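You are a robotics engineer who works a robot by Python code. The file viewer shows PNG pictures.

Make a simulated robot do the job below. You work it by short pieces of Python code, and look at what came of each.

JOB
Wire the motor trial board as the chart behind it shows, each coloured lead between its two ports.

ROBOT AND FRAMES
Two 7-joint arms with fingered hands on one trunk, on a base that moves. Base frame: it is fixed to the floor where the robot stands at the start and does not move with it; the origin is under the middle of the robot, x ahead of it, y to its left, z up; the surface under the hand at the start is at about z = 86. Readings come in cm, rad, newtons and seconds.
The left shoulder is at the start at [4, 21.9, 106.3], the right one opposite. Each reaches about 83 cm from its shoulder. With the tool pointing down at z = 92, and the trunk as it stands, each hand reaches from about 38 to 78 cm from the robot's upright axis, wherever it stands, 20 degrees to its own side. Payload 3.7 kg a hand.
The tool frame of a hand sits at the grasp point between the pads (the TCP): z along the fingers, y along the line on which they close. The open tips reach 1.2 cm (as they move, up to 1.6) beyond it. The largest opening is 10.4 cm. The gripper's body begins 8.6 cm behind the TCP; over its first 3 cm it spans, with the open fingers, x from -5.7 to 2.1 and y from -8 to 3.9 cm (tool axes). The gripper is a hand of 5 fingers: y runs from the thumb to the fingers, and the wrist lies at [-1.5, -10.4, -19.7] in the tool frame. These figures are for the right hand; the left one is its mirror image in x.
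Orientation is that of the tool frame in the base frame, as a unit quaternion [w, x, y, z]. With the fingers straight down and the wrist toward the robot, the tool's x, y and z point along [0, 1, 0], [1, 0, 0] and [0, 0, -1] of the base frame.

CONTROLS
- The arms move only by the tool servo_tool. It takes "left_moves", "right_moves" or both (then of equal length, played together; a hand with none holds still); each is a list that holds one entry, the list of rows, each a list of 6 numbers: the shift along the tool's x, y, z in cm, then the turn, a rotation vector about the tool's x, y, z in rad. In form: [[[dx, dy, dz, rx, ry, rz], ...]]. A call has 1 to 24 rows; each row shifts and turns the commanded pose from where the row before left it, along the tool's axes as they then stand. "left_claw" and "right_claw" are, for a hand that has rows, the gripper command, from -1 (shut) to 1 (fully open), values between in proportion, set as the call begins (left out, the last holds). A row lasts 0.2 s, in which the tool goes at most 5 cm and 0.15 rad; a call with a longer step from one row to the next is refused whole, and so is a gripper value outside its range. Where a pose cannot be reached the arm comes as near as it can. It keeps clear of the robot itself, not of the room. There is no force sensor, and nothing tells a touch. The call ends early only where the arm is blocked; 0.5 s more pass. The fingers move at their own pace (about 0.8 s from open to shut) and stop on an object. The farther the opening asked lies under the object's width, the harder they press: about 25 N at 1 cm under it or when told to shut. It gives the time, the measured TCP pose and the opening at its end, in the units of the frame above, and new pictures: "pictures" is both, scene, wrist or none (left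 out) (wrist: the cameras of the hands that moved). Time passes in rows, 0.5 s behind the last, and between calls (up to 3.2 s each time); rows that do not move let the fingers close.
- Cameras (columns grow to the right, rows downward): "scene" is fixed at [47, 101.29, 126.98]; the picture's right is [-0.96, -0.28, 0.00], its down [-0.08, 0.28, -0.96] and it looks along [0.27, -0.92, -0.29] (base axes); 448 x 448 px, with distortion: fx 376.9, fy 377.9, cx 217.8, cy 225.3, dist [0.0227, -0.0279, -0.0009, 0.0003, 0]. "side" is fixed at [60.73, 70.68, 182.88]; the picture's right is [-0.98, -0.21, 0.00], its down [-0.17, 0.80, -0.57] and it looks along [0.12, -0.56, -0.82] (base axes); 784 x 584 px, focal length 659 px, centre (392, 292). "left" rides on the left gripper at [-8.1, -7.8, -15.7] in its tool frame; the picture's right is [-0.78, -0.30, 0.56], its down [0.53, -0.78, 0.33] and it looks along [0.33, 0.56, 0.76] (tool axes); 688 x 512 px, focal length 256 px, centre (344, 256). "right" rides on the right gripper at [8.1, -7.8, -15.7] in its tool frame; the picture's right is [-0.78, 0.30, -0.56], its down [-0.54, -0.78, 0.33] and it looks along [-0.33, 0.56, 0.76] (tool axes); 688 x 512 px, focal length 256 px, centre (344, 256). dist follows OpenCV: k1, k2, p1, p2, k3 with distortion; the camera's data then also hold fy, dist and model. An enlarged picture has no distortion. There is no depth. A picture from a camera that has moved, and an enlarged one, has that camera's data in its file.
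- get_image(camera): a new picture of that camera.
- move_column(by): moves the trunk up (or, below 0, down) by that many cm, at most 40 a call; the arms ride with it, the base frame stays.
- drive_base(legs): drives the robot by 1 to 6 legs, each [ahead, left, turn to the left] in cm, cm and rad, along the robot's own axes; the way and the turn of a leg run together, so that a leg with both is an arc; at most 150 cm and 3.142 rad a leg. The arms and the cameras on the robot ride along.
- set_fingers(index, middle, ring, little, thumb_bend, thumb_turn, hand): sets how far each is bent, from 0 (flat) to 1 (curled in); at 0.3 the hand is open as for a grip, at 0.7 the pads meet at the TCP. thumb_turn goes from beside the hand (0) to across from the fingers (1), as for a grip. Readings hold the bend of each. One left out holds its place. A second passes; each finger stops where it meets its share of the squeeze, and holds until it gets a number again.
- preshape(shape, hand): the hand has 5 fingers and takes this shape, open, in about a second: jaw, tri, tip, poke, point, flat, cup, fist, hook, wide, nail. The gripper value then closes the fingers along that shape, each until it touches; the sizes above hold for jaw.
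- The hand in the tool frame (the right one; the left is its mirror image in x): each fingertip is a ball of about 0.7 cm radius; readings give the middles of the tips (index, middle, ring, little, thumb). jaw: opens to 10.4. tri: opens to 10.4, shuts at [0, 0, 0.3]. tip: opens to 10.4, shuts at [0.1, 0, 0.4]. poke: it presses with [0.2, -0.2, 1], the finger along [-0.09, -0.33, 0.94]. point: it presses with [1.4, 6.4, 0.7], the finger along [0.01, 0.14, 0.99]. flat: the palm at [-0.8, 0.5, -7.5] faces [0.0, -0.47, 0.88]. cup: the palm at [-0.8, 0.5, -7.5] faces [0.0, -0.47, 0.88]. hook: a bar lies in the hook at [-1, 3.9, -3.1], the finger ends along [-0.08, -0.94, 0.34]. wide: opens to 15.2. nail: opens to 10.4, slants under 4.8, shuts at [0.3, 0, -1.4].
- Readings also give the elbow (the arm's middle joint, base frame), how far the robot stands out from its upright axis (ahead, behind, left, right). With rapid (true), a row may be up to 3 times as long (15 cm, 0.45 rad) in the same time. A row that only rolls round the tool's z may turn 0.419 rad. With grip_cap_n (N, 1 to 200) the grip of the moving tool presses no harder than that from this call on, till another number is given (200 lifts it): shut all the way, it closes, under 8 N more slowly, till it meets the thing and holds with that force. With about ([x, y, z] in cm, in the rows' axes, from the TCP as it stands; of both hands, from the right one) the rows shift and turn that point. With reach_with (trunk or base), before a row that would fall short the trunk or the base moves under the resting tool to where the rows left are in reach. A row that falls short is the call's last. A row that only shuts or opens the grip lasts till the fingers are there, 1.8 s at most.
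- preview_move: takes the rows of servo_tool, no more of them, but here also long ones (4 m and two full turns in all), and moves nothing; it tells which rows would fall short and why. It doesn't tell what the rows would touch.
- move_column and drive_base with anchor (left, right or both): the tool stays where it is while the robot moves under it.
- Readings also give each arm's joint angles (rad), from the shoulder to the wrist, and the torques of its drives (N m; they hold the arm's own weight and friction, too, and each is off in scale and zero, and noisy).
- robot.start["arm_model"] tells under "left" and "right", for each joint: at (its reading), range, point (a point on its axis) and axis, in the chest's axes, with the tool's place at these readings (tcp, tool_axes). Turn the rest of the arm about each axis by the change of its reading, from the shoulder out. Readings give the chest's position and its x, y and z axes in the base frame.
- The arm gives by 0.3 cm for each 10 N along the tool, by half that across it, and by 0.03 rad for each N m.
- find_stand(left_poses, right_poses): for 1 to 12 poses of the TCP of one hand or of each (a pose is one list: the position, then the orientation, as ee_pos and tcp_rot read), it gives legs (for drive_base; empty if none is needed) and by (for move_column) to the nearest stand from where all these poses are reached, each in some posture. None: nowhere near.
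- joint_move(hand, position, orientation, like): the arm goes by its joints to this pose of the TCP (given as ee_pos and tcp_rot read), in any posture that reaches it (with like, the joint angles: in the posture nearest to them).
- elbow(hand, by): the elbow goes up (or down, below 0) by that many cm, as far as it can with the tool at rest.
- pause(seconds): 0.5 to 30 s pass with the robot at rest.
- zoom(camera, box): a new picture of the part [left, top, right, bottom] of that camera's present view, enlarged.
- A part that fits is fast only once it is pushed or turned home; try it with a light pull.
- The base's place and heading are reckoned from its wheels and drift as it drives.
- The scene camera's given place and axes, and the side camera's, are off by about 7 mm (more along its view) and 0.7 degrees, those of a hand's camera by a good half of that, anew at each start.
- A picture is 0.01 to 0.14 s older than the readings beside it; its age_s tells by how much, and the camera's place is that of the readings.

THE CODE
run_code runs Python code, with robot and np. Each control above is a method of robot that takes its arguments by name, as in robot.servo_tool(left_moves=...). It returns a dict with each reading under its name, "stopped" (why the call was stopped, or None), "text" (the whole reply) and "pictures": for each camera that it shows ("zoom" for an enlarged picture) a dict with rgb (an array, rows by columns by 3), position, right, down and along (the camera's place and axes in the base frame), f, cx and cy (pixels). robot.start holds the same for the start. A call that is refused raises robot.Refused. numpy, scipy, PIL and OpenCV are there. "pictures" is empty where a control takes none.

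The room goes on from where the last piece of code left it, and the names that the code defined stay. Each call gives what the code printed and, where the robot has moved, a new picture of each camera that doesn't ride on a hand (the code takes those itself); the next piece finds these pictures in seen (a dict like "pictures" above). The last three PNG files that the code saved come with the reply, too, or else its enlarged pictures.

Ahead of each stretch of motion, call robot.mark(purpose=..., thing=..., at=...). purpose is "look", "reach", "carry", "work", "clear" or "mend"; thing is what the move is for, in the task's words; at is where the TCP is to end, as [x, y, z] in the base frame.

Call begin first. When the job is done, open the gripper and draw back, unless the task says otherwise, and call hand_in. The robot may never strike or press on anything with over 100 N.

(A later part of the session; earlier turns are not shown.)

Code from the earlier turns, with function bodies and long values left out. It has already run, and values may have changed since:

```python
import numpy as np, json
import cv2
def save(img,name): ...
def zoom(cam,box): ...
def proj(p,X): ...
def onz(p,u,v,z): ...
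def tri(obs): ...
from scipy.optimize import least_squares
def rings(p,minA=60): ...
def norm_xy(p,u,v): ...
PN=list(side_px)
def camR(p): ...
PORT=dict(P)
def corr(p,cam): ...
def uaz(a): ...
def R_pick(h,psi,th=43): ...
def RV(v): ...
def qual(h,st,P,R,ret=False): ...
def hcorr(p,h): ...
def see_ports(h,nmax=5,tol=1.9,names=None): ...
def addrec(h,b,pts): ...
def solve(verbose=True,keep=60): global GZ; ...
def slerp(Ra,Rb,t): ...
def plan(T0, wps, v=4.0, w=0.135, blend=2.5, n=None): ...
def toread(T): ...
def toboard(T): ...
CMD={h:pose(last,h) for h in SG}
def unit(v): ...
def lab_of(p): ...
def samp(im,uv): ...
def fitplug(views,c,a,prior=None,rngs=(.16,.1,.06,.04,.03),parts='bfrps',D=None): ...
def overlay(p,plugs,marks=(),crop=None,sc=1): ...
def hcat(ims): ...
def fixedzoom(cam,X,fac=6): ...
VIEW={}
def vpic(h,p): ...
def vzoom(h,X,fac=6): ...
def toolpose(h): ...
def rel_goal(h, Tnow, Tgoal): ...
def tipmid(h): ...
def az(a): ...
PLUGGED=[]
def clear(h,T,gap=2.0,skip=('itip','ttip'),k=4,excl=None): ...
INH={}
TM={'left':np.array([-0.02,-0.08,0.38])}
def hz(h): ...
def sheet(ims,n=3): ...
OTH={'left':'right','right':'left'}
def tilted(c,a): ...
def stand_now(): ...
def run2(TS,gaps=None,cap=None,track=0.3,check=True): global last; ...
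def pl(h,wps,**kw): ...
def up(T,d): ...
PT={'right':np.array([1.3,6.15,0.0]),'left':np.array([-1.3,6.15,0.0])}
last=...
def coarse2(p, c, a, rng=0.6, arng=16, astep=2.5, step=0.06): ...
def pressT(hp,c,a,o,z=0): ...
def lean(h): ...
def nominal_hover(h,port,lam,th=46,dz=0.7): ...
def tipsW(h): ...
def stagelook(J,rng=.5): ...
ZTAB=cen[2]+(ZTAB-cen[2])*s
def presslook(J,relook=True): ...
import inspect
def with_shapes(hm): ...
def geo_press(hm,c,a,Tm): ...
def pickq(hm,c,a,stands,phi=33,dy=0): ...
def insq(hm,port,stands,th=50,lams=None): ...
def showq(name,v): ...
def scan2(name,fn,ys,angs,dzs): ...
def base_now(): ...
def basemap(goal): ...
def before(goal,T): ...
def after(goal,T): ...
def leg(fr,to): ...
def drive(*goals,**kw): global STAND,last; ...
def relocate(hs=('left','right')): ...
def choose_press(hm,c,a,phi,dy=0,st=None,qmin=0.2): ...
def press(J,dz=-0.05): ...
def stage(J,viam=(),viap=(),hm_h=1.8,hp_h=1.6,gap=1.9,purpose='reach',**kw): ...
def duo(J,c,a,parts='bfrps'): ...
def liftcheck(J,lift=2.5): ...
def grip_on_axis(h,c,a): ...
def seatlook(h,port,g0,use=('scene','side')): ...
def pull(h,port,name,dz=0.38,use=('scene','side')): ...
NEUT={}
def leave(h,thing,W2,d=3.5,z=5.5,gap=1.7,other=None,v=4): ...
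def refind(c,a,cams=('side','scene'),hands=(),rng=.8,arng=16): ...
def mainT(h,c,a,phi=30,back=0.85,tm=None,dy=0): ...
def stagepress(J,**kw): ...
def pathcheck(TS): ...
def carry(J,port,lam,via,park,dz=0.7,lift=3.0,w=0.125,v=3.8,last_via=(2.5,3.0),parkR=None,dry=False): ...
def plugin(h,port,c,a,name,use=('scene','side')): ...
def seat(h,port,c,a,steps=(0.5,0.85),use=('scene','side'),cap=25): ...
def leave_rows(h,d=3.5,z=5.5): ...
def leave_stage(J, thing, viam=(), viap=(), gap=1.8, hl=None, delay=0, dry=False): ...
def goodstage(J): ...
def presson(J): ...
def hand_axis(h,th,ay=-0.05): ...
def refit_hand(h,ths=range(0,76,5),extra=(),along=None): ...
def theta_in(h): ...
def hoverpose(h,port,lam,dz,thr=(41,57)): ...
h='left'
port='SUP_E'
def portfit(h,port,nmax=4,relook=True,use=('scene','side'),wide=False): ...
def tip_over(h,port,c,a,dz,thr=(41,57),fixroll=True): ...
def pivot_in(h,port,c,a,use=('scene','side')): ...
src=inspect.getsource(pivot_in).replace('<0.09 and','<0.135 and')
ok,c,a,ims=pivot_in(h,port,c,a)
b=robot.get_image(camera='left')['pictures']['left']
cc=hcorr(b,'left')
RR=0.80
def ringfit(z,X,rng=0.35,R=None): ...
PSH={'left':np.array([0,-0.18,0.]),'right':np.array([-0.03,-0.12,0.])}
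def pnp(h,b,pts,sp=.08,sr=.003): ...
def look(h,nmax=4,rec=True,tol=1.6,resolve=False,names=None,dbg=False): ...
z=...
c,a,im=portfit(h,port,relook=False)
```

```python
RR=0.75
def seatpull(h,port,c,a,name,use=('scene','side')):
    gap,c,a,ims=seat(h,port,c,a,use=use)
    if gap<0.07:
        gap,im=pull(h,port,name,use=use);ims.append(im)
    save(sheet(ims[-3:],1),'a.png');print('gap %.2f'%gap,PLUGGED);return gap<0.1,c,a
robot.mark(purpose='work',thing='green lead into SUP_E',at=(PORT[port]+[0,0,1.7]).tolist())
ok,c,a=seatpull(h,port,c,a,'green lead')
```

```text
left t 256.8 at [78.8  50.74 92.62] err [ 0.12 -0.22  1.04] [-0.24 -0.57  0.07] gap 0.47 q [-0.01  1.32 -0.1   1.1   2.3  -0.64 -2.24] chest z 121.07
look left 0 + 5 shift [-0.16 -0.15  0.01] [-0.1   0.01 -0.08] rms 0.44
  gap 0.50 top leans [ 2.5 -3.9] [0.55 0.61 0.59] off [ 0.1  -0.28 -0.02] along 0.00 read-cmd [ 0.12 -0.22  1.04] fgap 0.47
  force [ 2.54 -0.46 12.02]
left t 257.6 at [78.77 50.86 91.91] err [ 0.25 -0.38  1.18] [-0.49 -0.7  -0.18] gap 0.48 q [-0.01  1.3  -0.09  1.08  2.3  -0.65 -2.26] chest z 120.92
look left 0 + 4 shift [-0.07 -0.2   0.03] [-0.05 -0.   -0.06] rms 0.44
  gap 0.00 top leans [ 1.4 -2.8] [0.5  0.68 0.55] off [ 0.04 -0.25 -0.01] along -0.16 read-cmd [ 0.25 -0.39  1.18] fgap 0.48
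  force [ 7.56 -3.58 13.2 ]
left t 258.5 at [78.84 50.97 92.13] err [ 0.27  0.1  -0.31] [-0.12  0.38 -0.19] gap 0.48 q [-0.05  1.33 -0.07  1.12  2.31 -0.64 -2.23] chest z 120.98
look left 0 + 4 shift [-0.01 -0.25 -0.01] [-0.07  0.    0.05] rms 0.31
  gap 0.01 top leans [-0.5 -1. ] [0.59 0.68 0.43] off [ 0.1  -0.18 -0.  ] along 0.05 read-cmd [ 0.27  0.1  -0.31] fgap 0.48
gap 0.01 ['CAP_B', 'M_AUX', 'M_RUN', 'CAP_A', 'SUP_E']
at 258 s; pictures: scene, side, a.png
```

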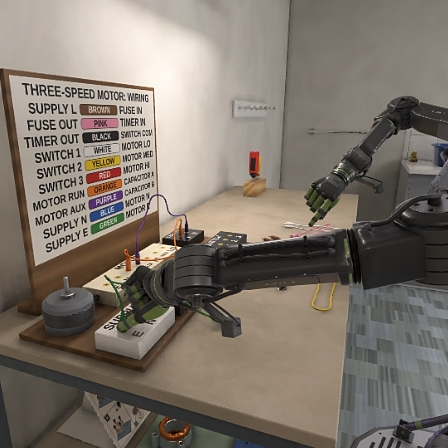

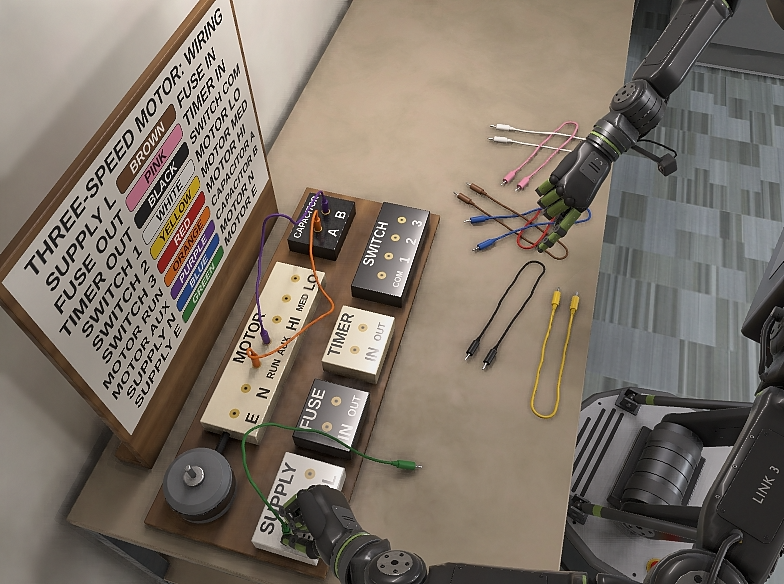

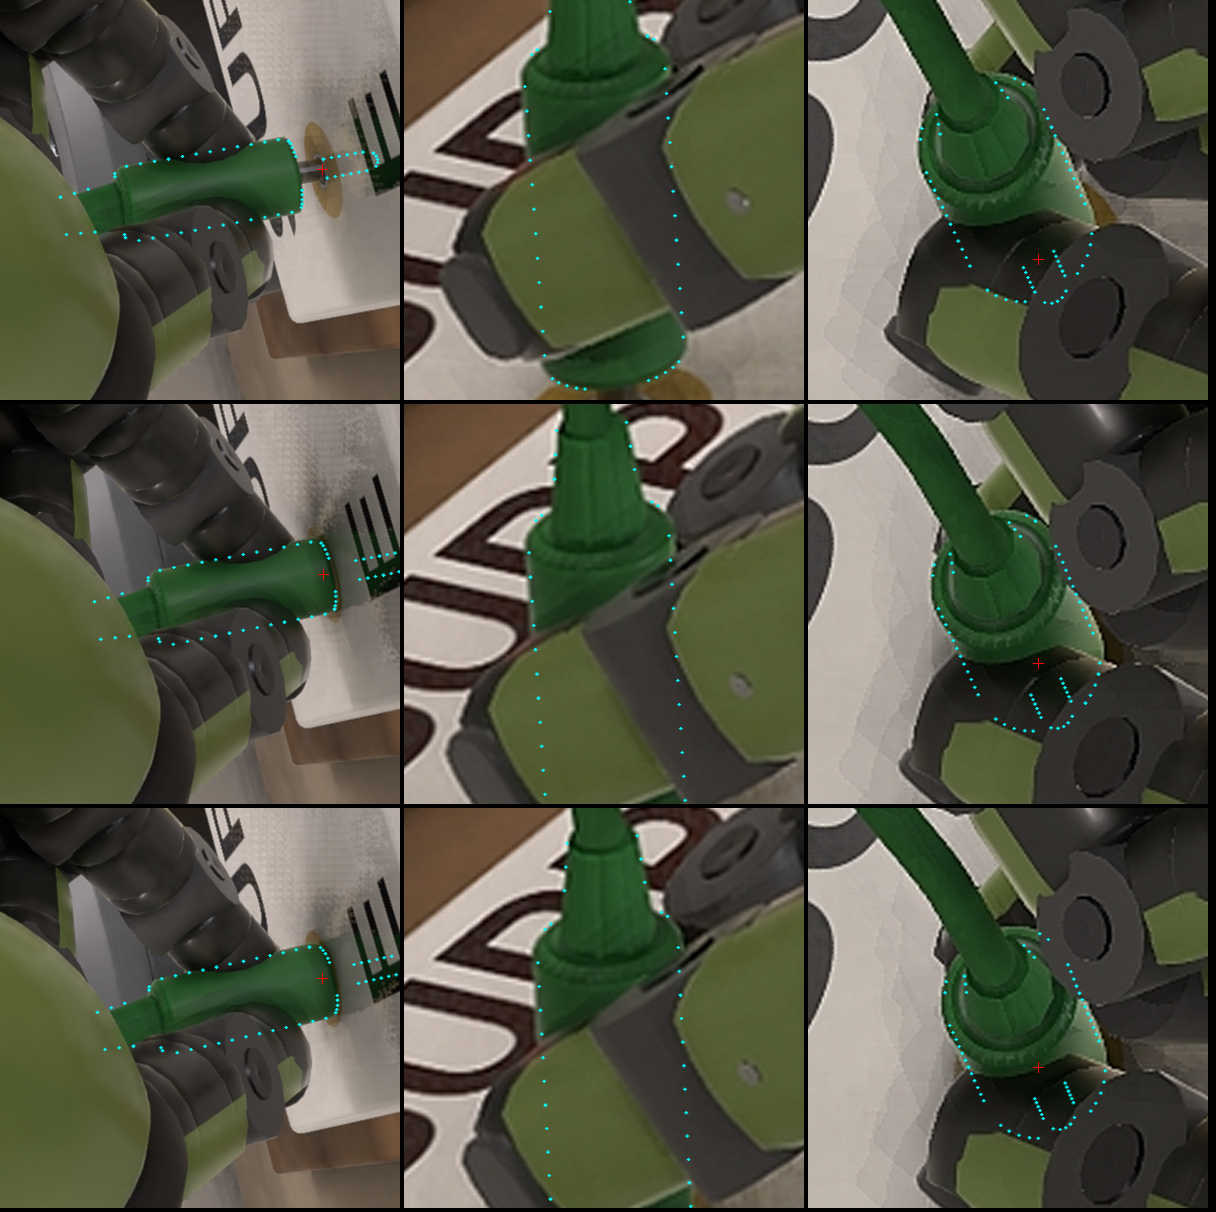

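```python
S_=corr(robot.get_image(camera='side')['pictures']['side'],'side');X=onz(S_,407,465,87)
look('right',2,rec=False);zd=fixedzoom('side',X);zr=vzoom('right',X,6);zl=vzoom('left',X,3);zs=fixedzoom('scene',X,5)
save(sheet([zd['rgb'],zr['rgb'],zl['rgb'],zs['rgb']],2),'a.png');print(X)
```

```text
look right 1 + 0 shift [-0.04 -0.12 -0.02] [-0.    0.03 -0.  ] rms 0.11
[65.96 36.41 87.  ]
at 258 s; pictures: a.png
```

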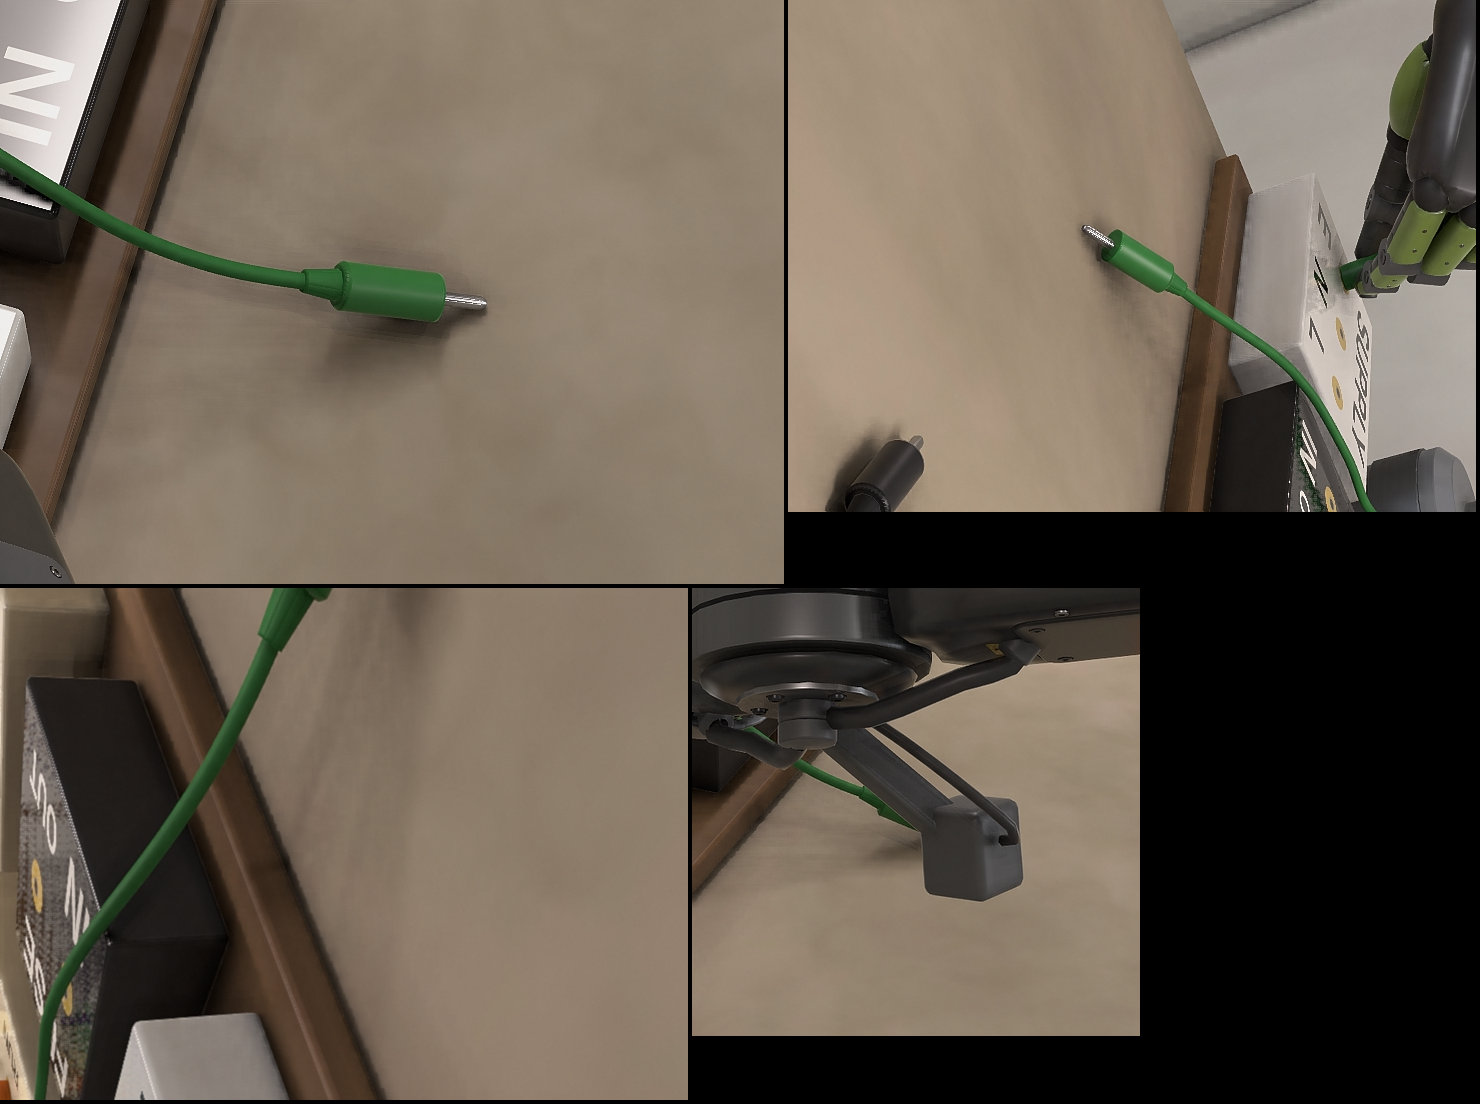

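```python
def twoview(views,px):   # px: per view (rear of body, tip of pin)
    r,e1=tri([(p,*q[0]) for p,q in zip(views,px)]);t,e2=tri([(p,*q[1]) for p,q in zip(views,px)]);a=unit(t-r);print('len %.2f'%np.linalg.norm(t-r),e1,e2)
    c,a,inl=fitplug(views,(r+t)/2-0.7*a,a,rngs=(.14,.1,.06,.04,.03));print(c,'az %.1f nose %.1f'%(az(a),-np.degrees(np.arcsin(a[2]))),'tip z',(c+2.6*a)[2]-ZTAB,inl);return c,a
c,a=twoview([zd,zr],[((340,286),(486,303)),((1170-788,278),(1082-788,228))])
save(hcat([overlay(zd,[(c,a)]),overlay(zr,[(c,a)])]),'a.png')
def directT(h,c,a,th,back=0.55,tm=None,dy=0,dz=0):
    nose=-np.degrees(np.arcsin(a[2]));R=R_pick(h,az(a)+dy,th-nose);return c-back*a+[0,0,dz]-R@(TM[h] if tm is None else tm),R
st=stand_now()
for th in(40,45,50):
    for dy in(0,8):
        T_=directT('left',c,a,th,dy=dy);print(th,dy,'%.2f'%qual('left',st,*T_),clear('left',T_,1.8,k=3))
G1=(c,a)
for lam in(190,200,210,220):
    G=nominal_hover('left','M_E',lam,45,-3);print(lam,'%.2f'%qual('left',st,*G),clear('left',up(G,1.5),1.2,k=2))
```

```text
len 4.12 [0.12, 0.12] [0.05, 0.05]
[66.22 36.41 86.99] az -166.0 nose 21.9 tip z 0.2183528026566961 [0.49 0.9 ]
40 0 0.50 [(0.52, 'lPIP', 'FUSE_OUT'), (1.72, 'lDIP', 'FUSE_OUT'), (1.85, 'rPIP', 'FUSE_OUT')]
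40 8 0.61 [(0.64, 'lPIP', 'FUSE_OUT'), (1.74, 'rPIP', 'FUSE_OUT'), (1.99, 'iDIP', 'table')]
45 0 0.32 [(0.29, 'lPIP', 'FUSE_OUT'), (1.45, 'lDIP', 'FUSE_OUT'), (1.59, 'lMCP', 'FUSE_OUT')]
45 8 0.46 [(0.42, 'lPIP', 'FUSE_OUT'), (1.51, 'rPIP', 'FUSE_OUT'), (1.59, 'lMCP', 'FUSE_OUT')]
50 0 0.05 [(0.1, 'lPIP', 'FUSE_OUT'), (0.91, 'lMCP', 'FUSE_OUT'), (1.23, 'lPIP', 'board')]
50 8 0.26 [(0.24, 'lPIP', 'FUSE_OUT'), (0.91, 'lMCP', 'FUSE_OUT'), (1.23, 'lPIP', 'board')]
190 -0.04 [(0.81, 'ttip', 'M_LO'), (0.87, 'itip', 'M_LO')]
200 0.30 [(0.81, 'ttip', 'M_LO'), (0.87, 'itip', 'M_LO')]
210 0.45 [(0.81, 'ttip', 'M_LO'), (0.87, 'itip', 'M_LO')]
220 0.51 [(0.81, 'ttip', 'M_LO'), (0.87, 'itip', 'M_LO')]
at 258 s; pictures: a.png
```

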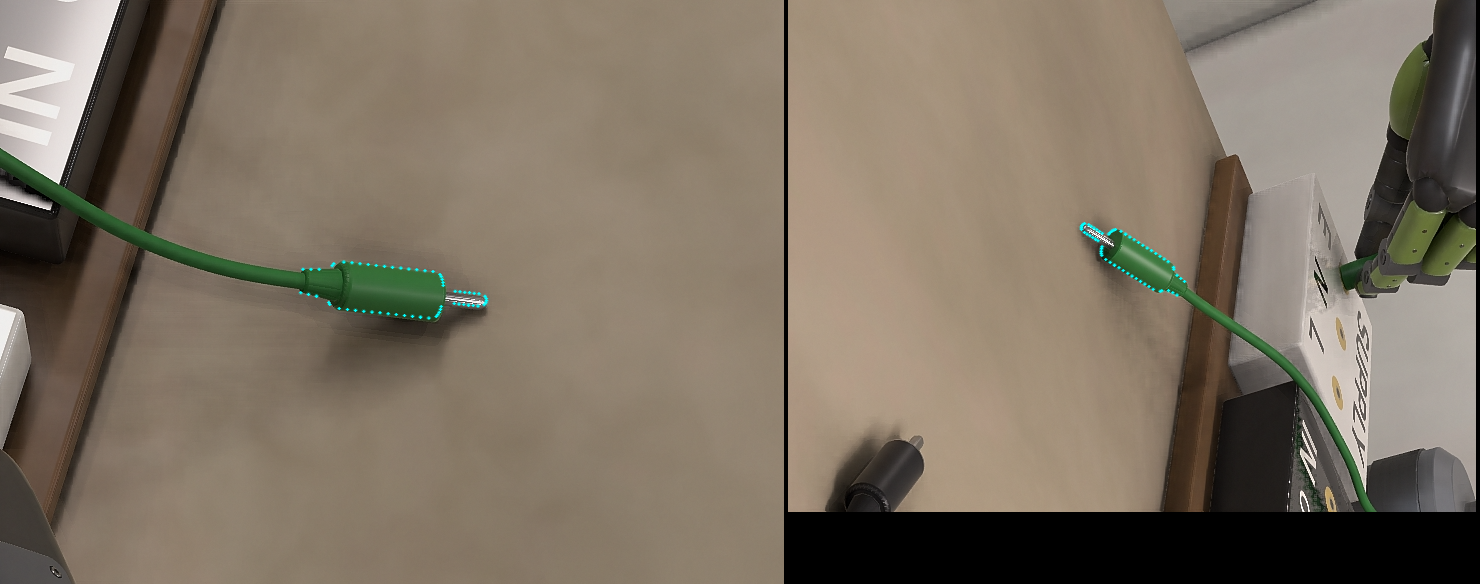

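```python
h='left';c,a=G1;JOB=dict(hm='left',c=c,a=a,th=42,dy=5,name='green lead, second plug')
Tm=directT(h,c,a,42,dy=5);N=NEUT[h]
W=leave_rows(h)+[(Tm[0]+[0,5,9],slerp(N[1],Tm[1],.7)),up(Tm,5),up(Tm,2.0)]
A_=[toread(N)]+plan(toread(N),[toread(w) for w in W],v=4,blend=1.3);pathcheck({h:A_})
robot.mark(purpose='reach',thing=JOB['name'],at=Tm[0].tolist())
def directlook(J,cams=('scene',),other=True,parts='bfrps',tipz=True):
    h=J['hm'];c,a=J['c'],J['a'];look(h,3);vs=[vzoom(h,c+.6*a,6)]
    if other: look(OTH[h],1,rec=False);vs.append(vzoom(OTH[h],c,6))
    vs+=[fixedzoom(k,c) for k in cams]
    cc,aa=coarse2(vs[0],c,a,.6,12);pr=(lambda x,y:[((x+2.6*y)[2]-ZTAB-0.17)/0.05]) if tipz else None
    cc,aa,inl=fitplug(vs,cc,aa,prior=pr,parts=parts,rngs=(.14,.1,.06,.04,.03));J['c'],J['a']=cc,aa
    T=toolpose(h);INH[h]=(T[1].T@(cc-T[0]),T[1].T@aa);d=cc-(T[0]+T[1]@tipmid(h));J['off']=d-(d@aa)*aa
    print('plug',cc,'az %.1f nose %.1f'%(az(aa),-np.degrees(np.arcsin(aa[2]))),inl,'axis - tips',J['off'],'along %.2f'%(d@aa),'th %.0f'%theta_in(h))
    save(hcat([overlay(p,[(cc,aa)],tipsW(h)[::4],crop=(cc,250)) for p in vs]),'a.png')
if run2({h:A_},gaps={h:1.9},cap=20): directlook(JOB)
```

```text
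hands apart min [37.5 35.7] at [14 13] room {'left': ((-0.27, 'itip', 'plug SUP_E'), 0)}
left t 263.2 at [66.84 36.69 89.72] err [0.34 0.01 0.08] [ 0.08 -0.08 -0.04] gap 2.07 q [ 0.61  1.04 -0.32  0.94  1.74 -1.66 -1.11] chest z 120.98
look left 11 + 0 shift [-0.04 -0.1  -0.05] [ 0.09 -0.05  0.14] rms 0.49
look right 1 + 0 shift [-0.04 -0.16 -0.06] [-0.02  0.08 -0.06] rms 0.33
plug [66.17 36.38 86.87] az -167.6 nose 23.0 [0.69 0.57 0.75] axis - tips [ 0.61  0.48 -1.66] along 1.62 th 43
at 263 s; pictures: scene, side, a.png
```

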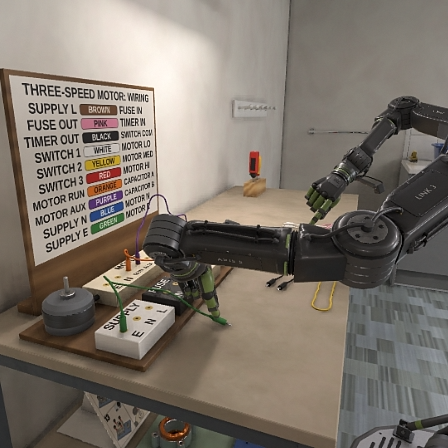

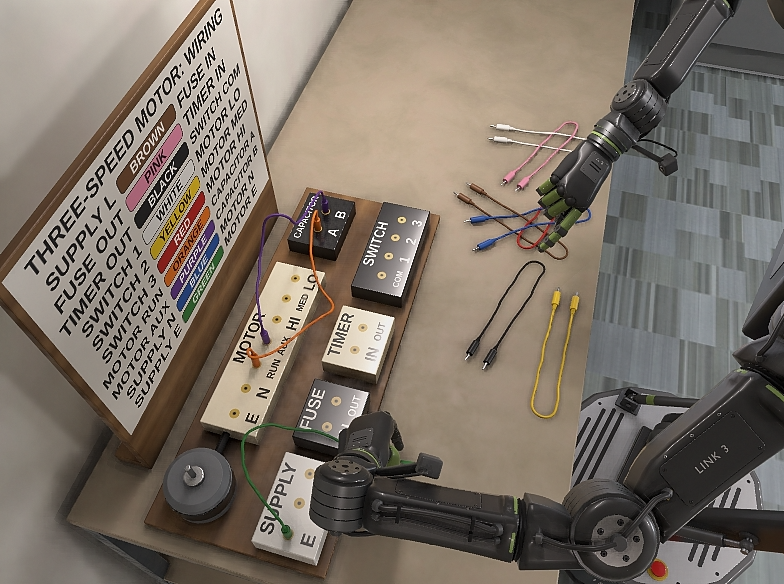

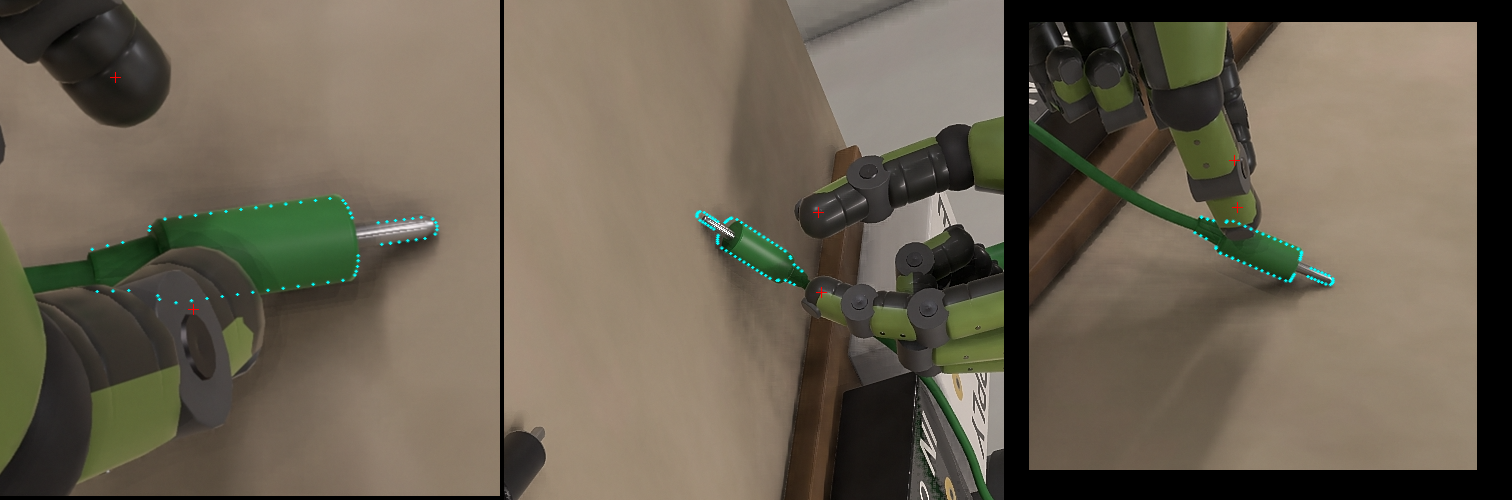

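```python
def directdown(J,**kw):
    h=J['hm'];Tm=directT(h,J['c'],J['a'],J['th'],back=0.7,tm=tipmid(h),dy=J['dy'],dz=-0.15);g=rel_goal(h,toolpose(h),Tm)
    run2({h:[toread(up(g,d)) for d in(1.3,0.6,0.15,0)]},track=0);directlook(J,**kw)
directdown(JOB)
```

```text
left t 264.2 at [66.34 37.   87.67] err [-0.05  0.02  0.17] [0.22 0.05 0.11] gap 2.07 q [ 0.59  1.02 -0.32  0.9   1.72 -1.64 -1.19] chest z 120.98
look left 11 + 1 shift [-0.01 -0.08  0.1 ] [-0.01 -0.06  0.03] rms 0.67
look right 1 + 0 shift [-0.04 -0.16 -0.05] [-0.02  0.08 -0.06] rms 0.33
plug [66.22 36.88 86.56] az -166.6 nose 11.0 [0.69 0.43 0.69] axis - tips [ 0.    0.34 -0.42] along 0.53 th 30
at 265 s; pictures: scene, side, a.png
```

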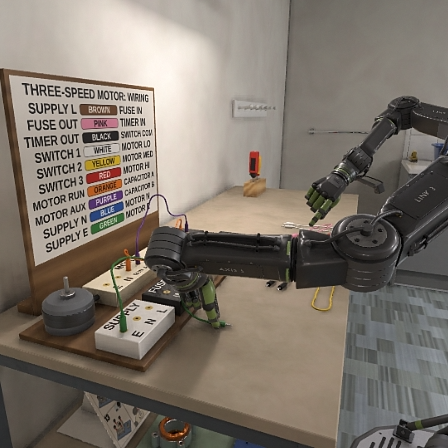

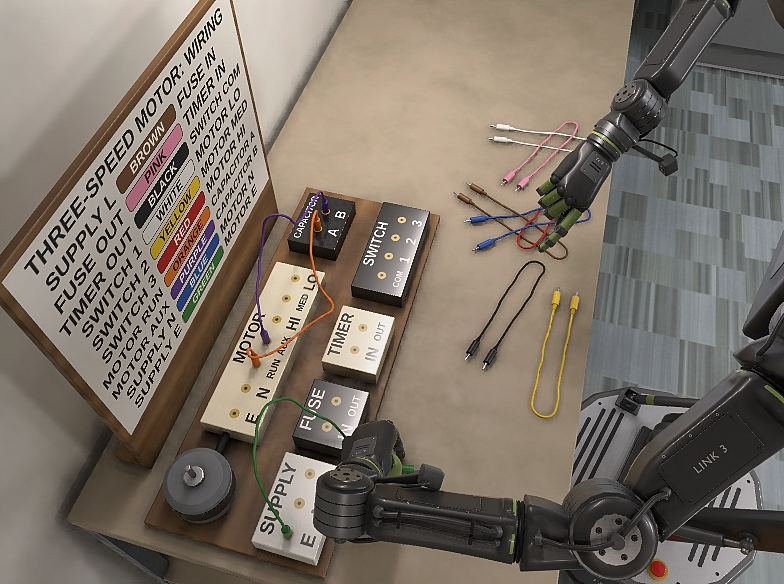

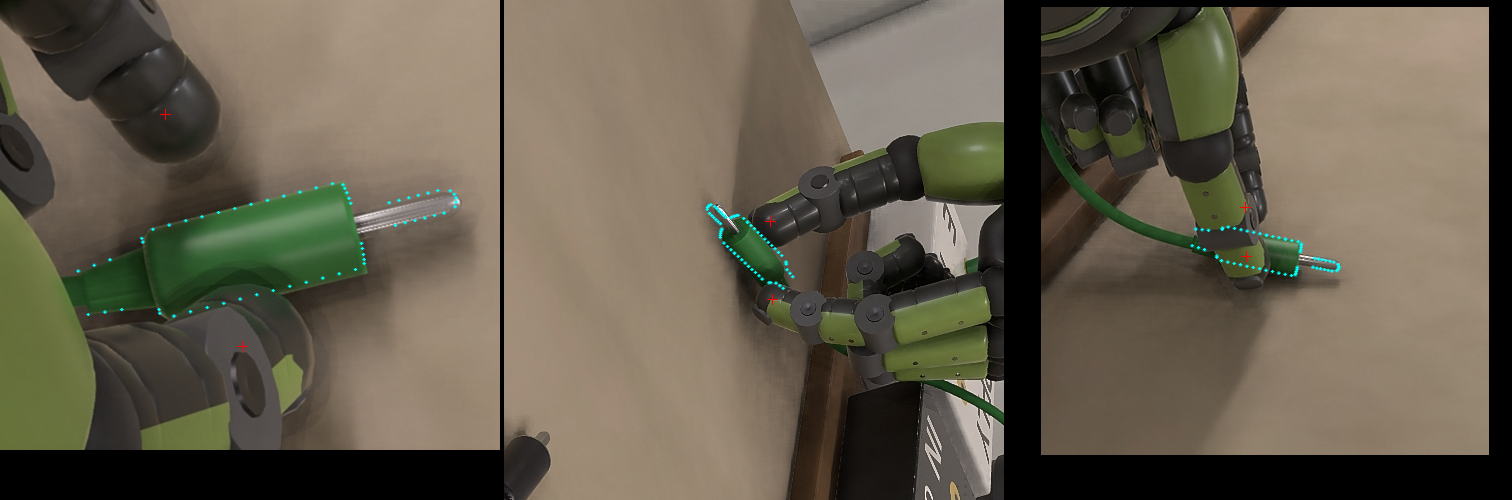

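```python
h='left';hp='right'
JOB['c']=JOB['c']*[1,1,0]+[0,0,86.42];directlook(JOB,tipz=False)
c,a=JOB['c'],JOB['a']
def cageT(h,c,a,phi,back=0.45,dy=0,tm=None):
    R=R_pick(h,az(a)+dy,phi);t=c-back*uaz(az(a));t[2]=ZTAB+0.88;return t-R@(TM[h] if tm is None else tm),R
T=toolpose(h);g=T[0]+T[1]@tipmid(h);t=c-0.45*uaz(az(a));t[2]=ZTAB+0.8;C=up(toboard(CMD[h]),t-g);print(t-g)
c2=np.array([60.5,26.5,86.35]);a2=uaz(-152)
J2=dict(hm='left',c=c2,a=a2,phi=30,dy=0,name='green lead, second plug');J2['po']=choose_press('left',c2,a2,30)
Tp=pressT(hp,c2,a2,J2['po']);G=cageT(h,c2,a2,30);print(clear(h,C,1.5),clear(h,G,1.5),G[0],C[0])
```

```text
look left 11 + 1 shift [-0.01 -0.08  0.1 ] [-0.01 -0.06  0.03] rms 0.63
look right 1 + 0 shift [-0.04 -0.17 -0.06] [-0.02  0.08 -0.06] rms 0.34
plug [66.22 36.86 86.5 ] az -167.8 nose 8.0 [0.69 0.44 0.64] axis - tips [ 0.01  0.3  -0.5 ] along 0.53 th 27
[-0.07  0.29 -0.48]
main q 0.84 [(np.float64(0.92), (75, -12, -30), np.float64(0.22), np.float64(0.69)), (np.float64(0.86), (60, -12, -15), np.float64(0.2), np.float64(0.71)), (np.float64(0.85), (60, -12, -30), np.float64(0.19), np.float64(0.7)), (np.float64(0.8), (75, -12, -15), np.float64(0.18), np.float64(0.66))]
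[(0.72, 'lPIP', 'FUSE_OUT'), (1.37, 'iDIP', 'table'), (1.48, 'lMCP', 'FUSE_OUT'), (1.56, 'lPIP', 'board')] [(1.39, 'iDIP', 'table'), (1.66, 'tIP', 'table'), (1.8, 'lPIP', 'table'), (2.21, 'mDIP', 'table')] [61.1  26.73 86.96] [66.69 37.08 86.89]
at 265 s; pictures: a.png
```

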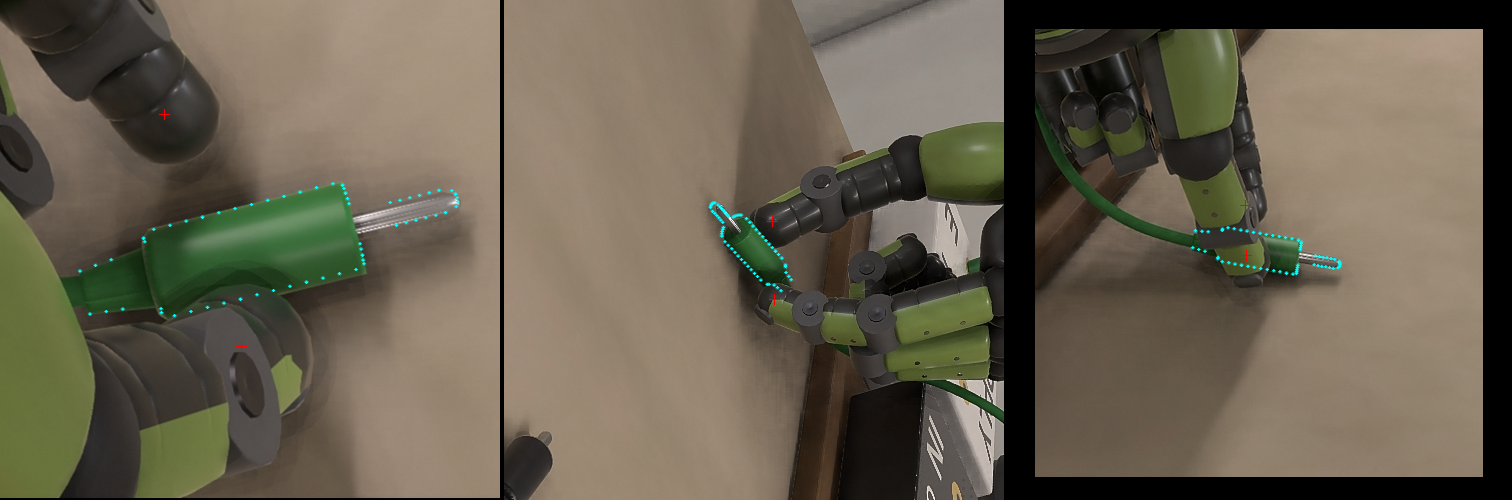

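```python
def cage_slide(h,c,a,J2,via=(),viap=(),cap=5):
    hp=OTH[h];T=toolpose(h);g=T[0]+T[1]@tipmid(h);t=c-0.45*uaz(az(a));t[2]=ZTAB+0.8;C0=toboard(CMD[h]);C=up(C0,t-g)
    G=cageT(h,J2['c'],J2['a'],J2['phi'],dy=J2['dy']);G=rel_goal(h,T,up(G,-0.04));Tp=pressT(hp,J2['c'],J2['a'],J2['po'])
    robot.mark(purpose='mend',thing=J2['name']+', slid into reach',at=G[0].tolist())
    run2({h:[toread(up(C0,(t-g)*.6)),toread(C)]},track=0,check=False)
    W={h:[(np.r_[p,G[0][2]],slerp(C[1],G[1],f)) for p,f in via]+[G],hp:list(viap)+[up(Tp,-Tp[1][:,1]*[1,1,0]*2.5+[0,0,7]),up(Tp,-Tp[1][:,1]*[1,1,0]*0.5+[0,0,2.2])]}
    n=max(len(pl(h,W[h],v=2.2)),len(pl(hp,W[hp]))-2);TS={h:[CMD[h]]*3+pl(h,W[h],n=n),hp:pl(hp,W[hp],n=n+3)};d,e=pathcheck(TS)
    if d[0]<1.5 or d[1]<0.6: print('not run');return False
    return run2(TS,gaps={h:0},cap=cap)
if cage_slide(h,c,a,J2,via=[((63.5,33.5),0.35)]):
    look(h,3);look(hp,1,rec=False);f=np.array(last[h+'_fingertips']);print('apart %.2f'%np.linalg.norm(f[0]-f[4]))
    c,a,im=refind(c2,a2,cams=('scene',),hands=('left',));save(hcat([im,hz('left')['rgb']]),'a.png')
```

```text
left t 265.4 at [66.22 37.33 87.12] err [-0.1   0.07  0.1 ] [ 0.26 -0.3  -0.01] gap 2.1 q [ 0.59  1.02 -0.32  0.88  1.72 -1.64 -1.2 ] chest z 120.97
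  hands apart min [6.9 2.8] at [9 9] room {'left': ((0.72, 'lPIP', 'FUSE_OUT'), 0), 'right': ((3.5, 'tIP', 'table'), 9)}
left t 267.9 at [60.93 27.19 87.24] err [0.21 0.28 0.2 ] [ 0.37 -0.22  0.1 ] gap 0.46 q [ 0.28  1.05 -0.25  1.36  1.87 -1.38 -0.7 ] chest z 121.01
right t 267.9 at [58.3  18.8  88.92] err [-0.07  0.11  0.13] [-0.28 -0.06  0.15] gap 9.58 q [ 1.31 -0.18 -1.83  1.35 -2.43  0.45 -3.02] chest z 121.01
look left 10 + 0 shift [ 0.17 -0.2  -0.  ] [ 0.06 -0.04  0.09] rms 0.53
look right 0 + 0 shift [-0.03 -0.12  0.  ] [0. 0. 0.] rms 0.00
apart 2.22
look left 10 + 0 shift [ 0.17 -0.2  -0.01] [ 0.06 -0.04  0.08] rms 0.44
plug [60.47 26.56 86.54] -157.4 0.03 [0.43 0.79]
at 268 s; pictures: scene, side, a.png
```

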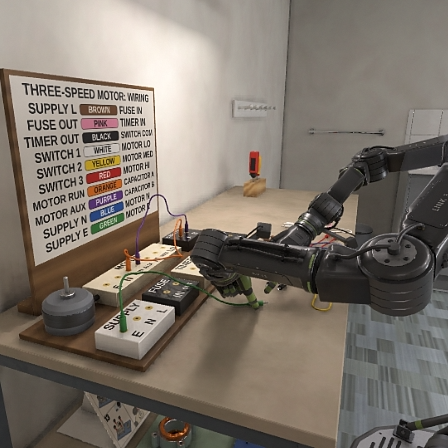

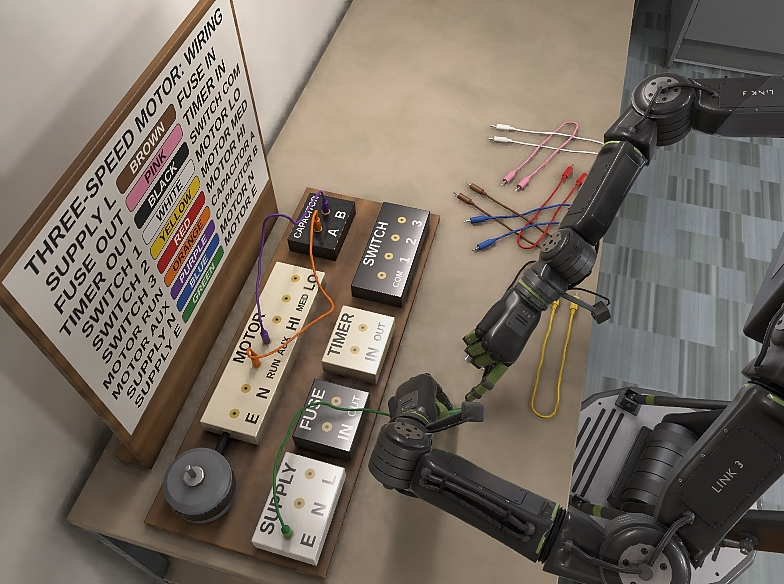

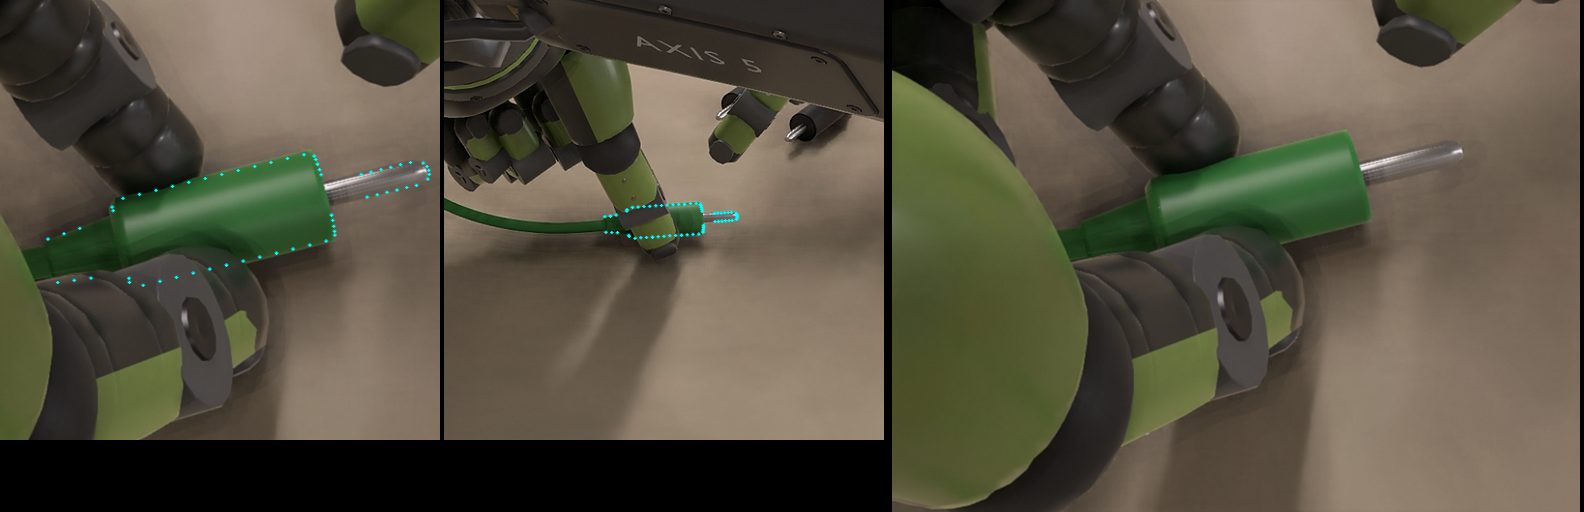

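```python
T=toolpose(h);vs=[vzoom(h,c+.6*a,6),fixedzoom('scene',c)]
c,a,inl=fitplug(vs,c,a,rngs=(.1,.06,.04,.03));INH[h]=(T[1].T@(c-T[0]),T[1].T@a);g=T[0]+T[1]@tipmid(h);d=c-g
print(c,a,inl,'tips',g,'off',d-(d@a)*a,'along %.2f'%(d@a),theta_in(h),INH[h])
save(hcat([overlay(vs[0],[(c,a)],tipsW(h)[::4]),overlay(vs[1],[(c,a)],tipsW(h)[::4],crop=(c,256),sc=3)]),'a.png')
```

```text
[60.46 26.57 86.56] [-0.92 -0.38  0.03] [0.48 0.77] tips [61.05 26.94 86.8 ] off [ 0.04 -0.11 -0.25] along 0.67 28.05569321546497 (array([-0.53, -0.15,  0.86]), array([-0.88, -0.1 ,  0.47]))
at 268 s; pictures: a.png
```

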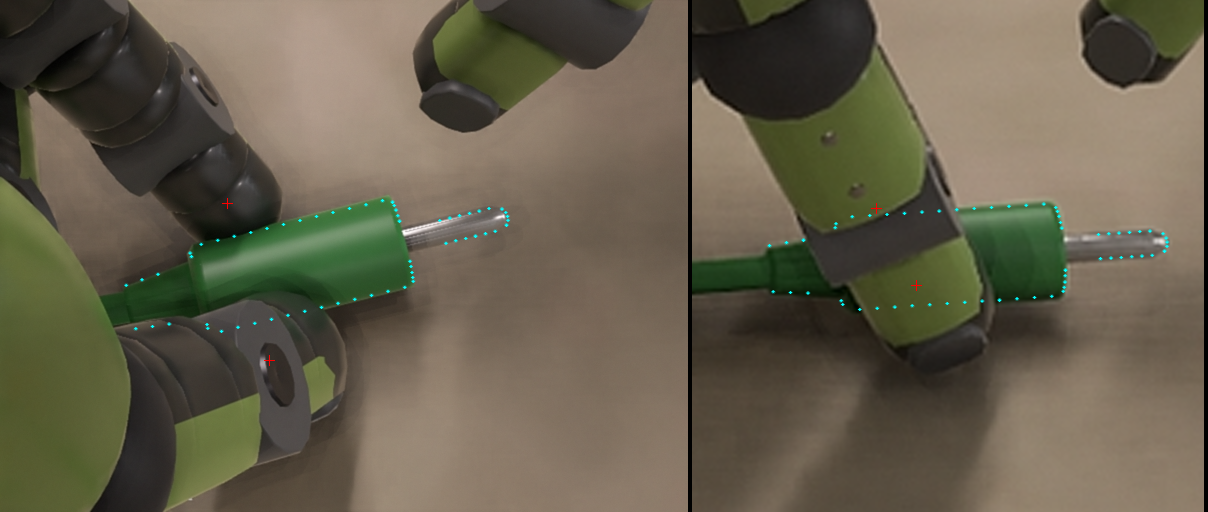

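```python
JOB=J2;JOB.update(c=np.r_[c[:2],86.36],a=unit(a*[1,1,0]))
Tp=pressT('right',JOB['c'],JOB['a'],JOB['po']);robot.mark(purpose='reach',thing=JOB['name'],at=mainT(h,JOB['c'],JOB['a'],30)[0].tolist())
run2({h:[CMD[h]]*2,'right':pl('right',[up(Tp,1.5)],n=2)},gaps={h:1.9},cap=20,check=False)
stagelook(JOB)
def press(J,dz=-0.05,low=False):
    hm=J['hm'];hp=OTH[hm];cm,am,_=J['fit'][hm];cp,ap,_=J['fit'][hp]
    if np.linalg.norm(cp-cm)>0.5 or abs(ap@am)<0.99: print('fits differ');cp,ap=cm,am
    PT[hp]=0.5*PT[hp]+0.5*np.array(last[hp+'_fingertips'][0])
    Tm=mainT(hm,cm,am,J['phi'],tm=tipmid(hm),dy=J['dy']);Tm=up(Tm,Tm[1][:,1]*J.get('side',0));Tp=pressT(hp,(cp+cm)/2,unit(ap+am),J['po'],dz)
    robot.mark(purpose='work',thing=J['name'],at=Tm[0].tolist())
    gm=rel_goal(hm,toolpose(hm),Tm);gp=rel_goal(hp,toolpose(hp),Tp)
    run2({hm:pl(hm,[up(gm,0.1)],n=4) if low else [toread(up(gm,d)) for d in(1.3,0.7,0.2,0)],hp:[toread(up(gp,d)) for d in(1.0,0.5,0.15,0)]},track=0)
    J['tilt']=tilted(cm,am);return presslook(J)
if goodstage(JOB):
    im=cv2.imread('a.png')[...,::-1];press(JOB,low=True);save(sheet([im,cv2.imread('a.png')[...,::-1]],1),'a.png')
```

```text
left t 268.8 at [61.01 27.03 87.07] err [ 0.22  0.04 -0.03] [ 0.15 -0.18  0.1 ] gap 1.82 q [ 0.28  1.05 -0.25  1.36  1.87 -1.38 -0.7 ] chest z 121.02
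right t 268.8 at [58.4  19.5  88.07] err [ 0.09  0.05 -0.02] [-0.28 -0.06  0.15] gap 9.58 q [ 1.28 -0.2  -1.84  1.31 -2.44  0.44 -3.02] chest z 121.02
look right 0 + 0 shift [-0.03 -0.12  0.  ] [0. 0. 0.] rms 0.00
look left 10 + 0 shift [ 0.01 -0.11  0.04] [-0.01 -0.06 -0.05] rms 0.37
left [60.66 26.22 86.36] -155.6 [0.57]
right [60.94 26.46 86.36] -151.9 [0.51]
left t 270.3 at [60.87 26.86 87.39] err [-0.15  0.03  0.07] [-0.24 -0.06 -0.27] gap 1.94 q [ 0.34  1.03 -0.28  1.31  1.86 -1.45 -0.74] chest z 121.15
right t 270.3 at [58.66 19.28 86.47] err [ 0.09 -0.05  0.08] [ 0.35  0.27 -0.27] gap 9.58 q [ 1.24 -0.21 -1.85  1.27 -2.47  0.41 -3.02] chest z 121.15
look right 0 + 0 shift [-0.03 -0.12  0.  ] [0. 0. 0.] rms 0.00
look left 9 + 1 shift [ 0.07 -0.19  0.04] [ 0.01 -0.09 -0.04] rms 0.26
plug [61.02 26.11 86.72] az -144.9 [0.68] | axis - tips [ 0.28 -0.45  0.11] along 0.33 yaw 10.5 presser [-0.32  0.57  0.86]
at 271 s; pictures: scene, side, a.png
```

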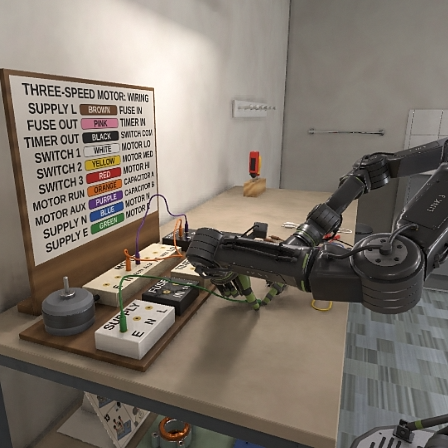

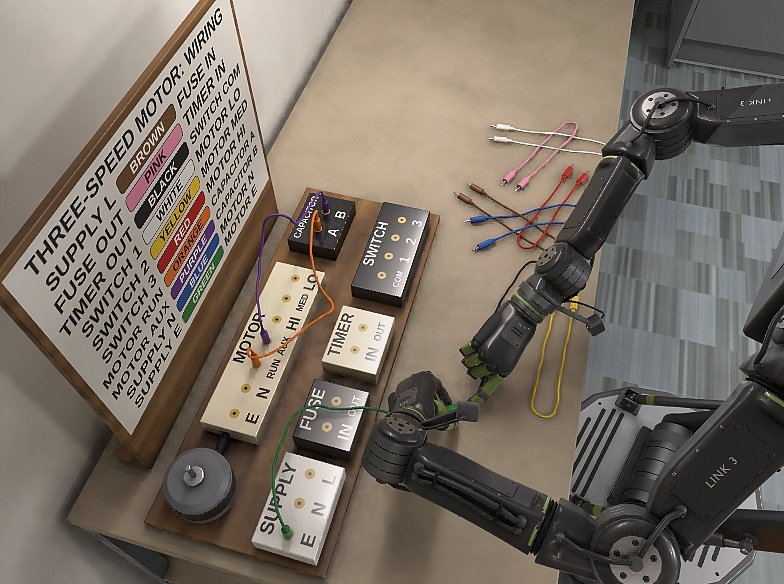

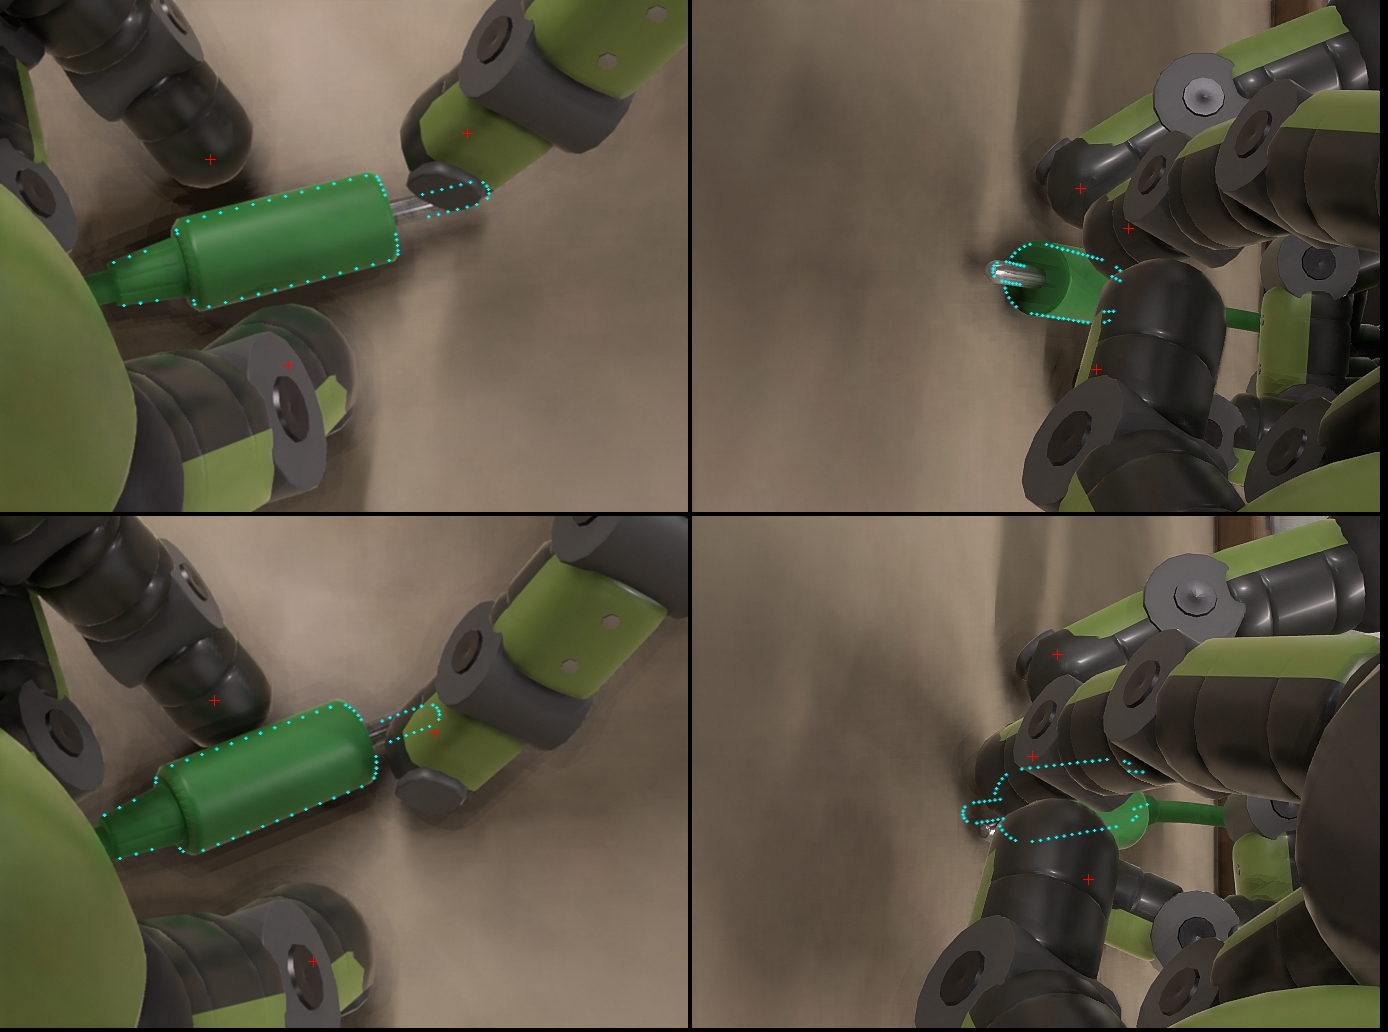

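```python
def freefit(h,c,a,cams=('scene',),parts='bfrs',noses=(0,6,12,18)):
    vs=[vzoom(h,c+.6*a,6)]+[fixedzoom(k,c) for k in cams];o=vs[0]['position'];best=[]
    for ns in noses:
        t=np.radians(ns);z0=ZTAB+0.56*np.cos(t)+1.35*np.sin(t);d=unit(c-o);cc=o+d*(z0-o[2])/d[2];aa=unit(a-d*(a[2]+np.sin(t))/d[2])
        r=fitplug(vs,cc,aa,parts=parts,rngs=(.1,.06,.04,.03),prior=lambda x,y:[((x+1.35*y)[2]-0.56*np.sqrt(1-y[2]**2)-ZTAB)/0.05]);best.append(r)
    cc,aa,inl=max(best,key=lambda r:r[2].sum());T=toolpose(h);g=T[0]+T[1]@tipmid(h);d=cc-g
    print(cc,'az %.1f nose %.1f'%(az(aa),-np.degrees(np.arcsin(aa[2]))),inl,'axis-tips',d-(d@aa)*aa,'along %.2f'%(d@aa))
    return cc,aa,hcat([overlay(vs[0],[(cc,aa)],tipsW(h)[::4])]+[overlay(p,[(cc,aa)],tipsW(h)[::4],crop=(cc,256),sc=3) for p in vs[1:]])
c,a,im=freefit('left',*JOB['tilt']);save(im,'a.png');print(tipsW('right')[0]-(c+2.3*a),tipsW('right')[0][2]-ZTAB)
```

```text
[61.04 26.08 86.66] az -146.6 nose 12.4 [0.73 0.59] axis-tips [ 0.31 -0.48  0.02] along 0.34
[-0.27  0.57  0.77] 1.1325739160200925
at 271 s; pictures: a.png
```

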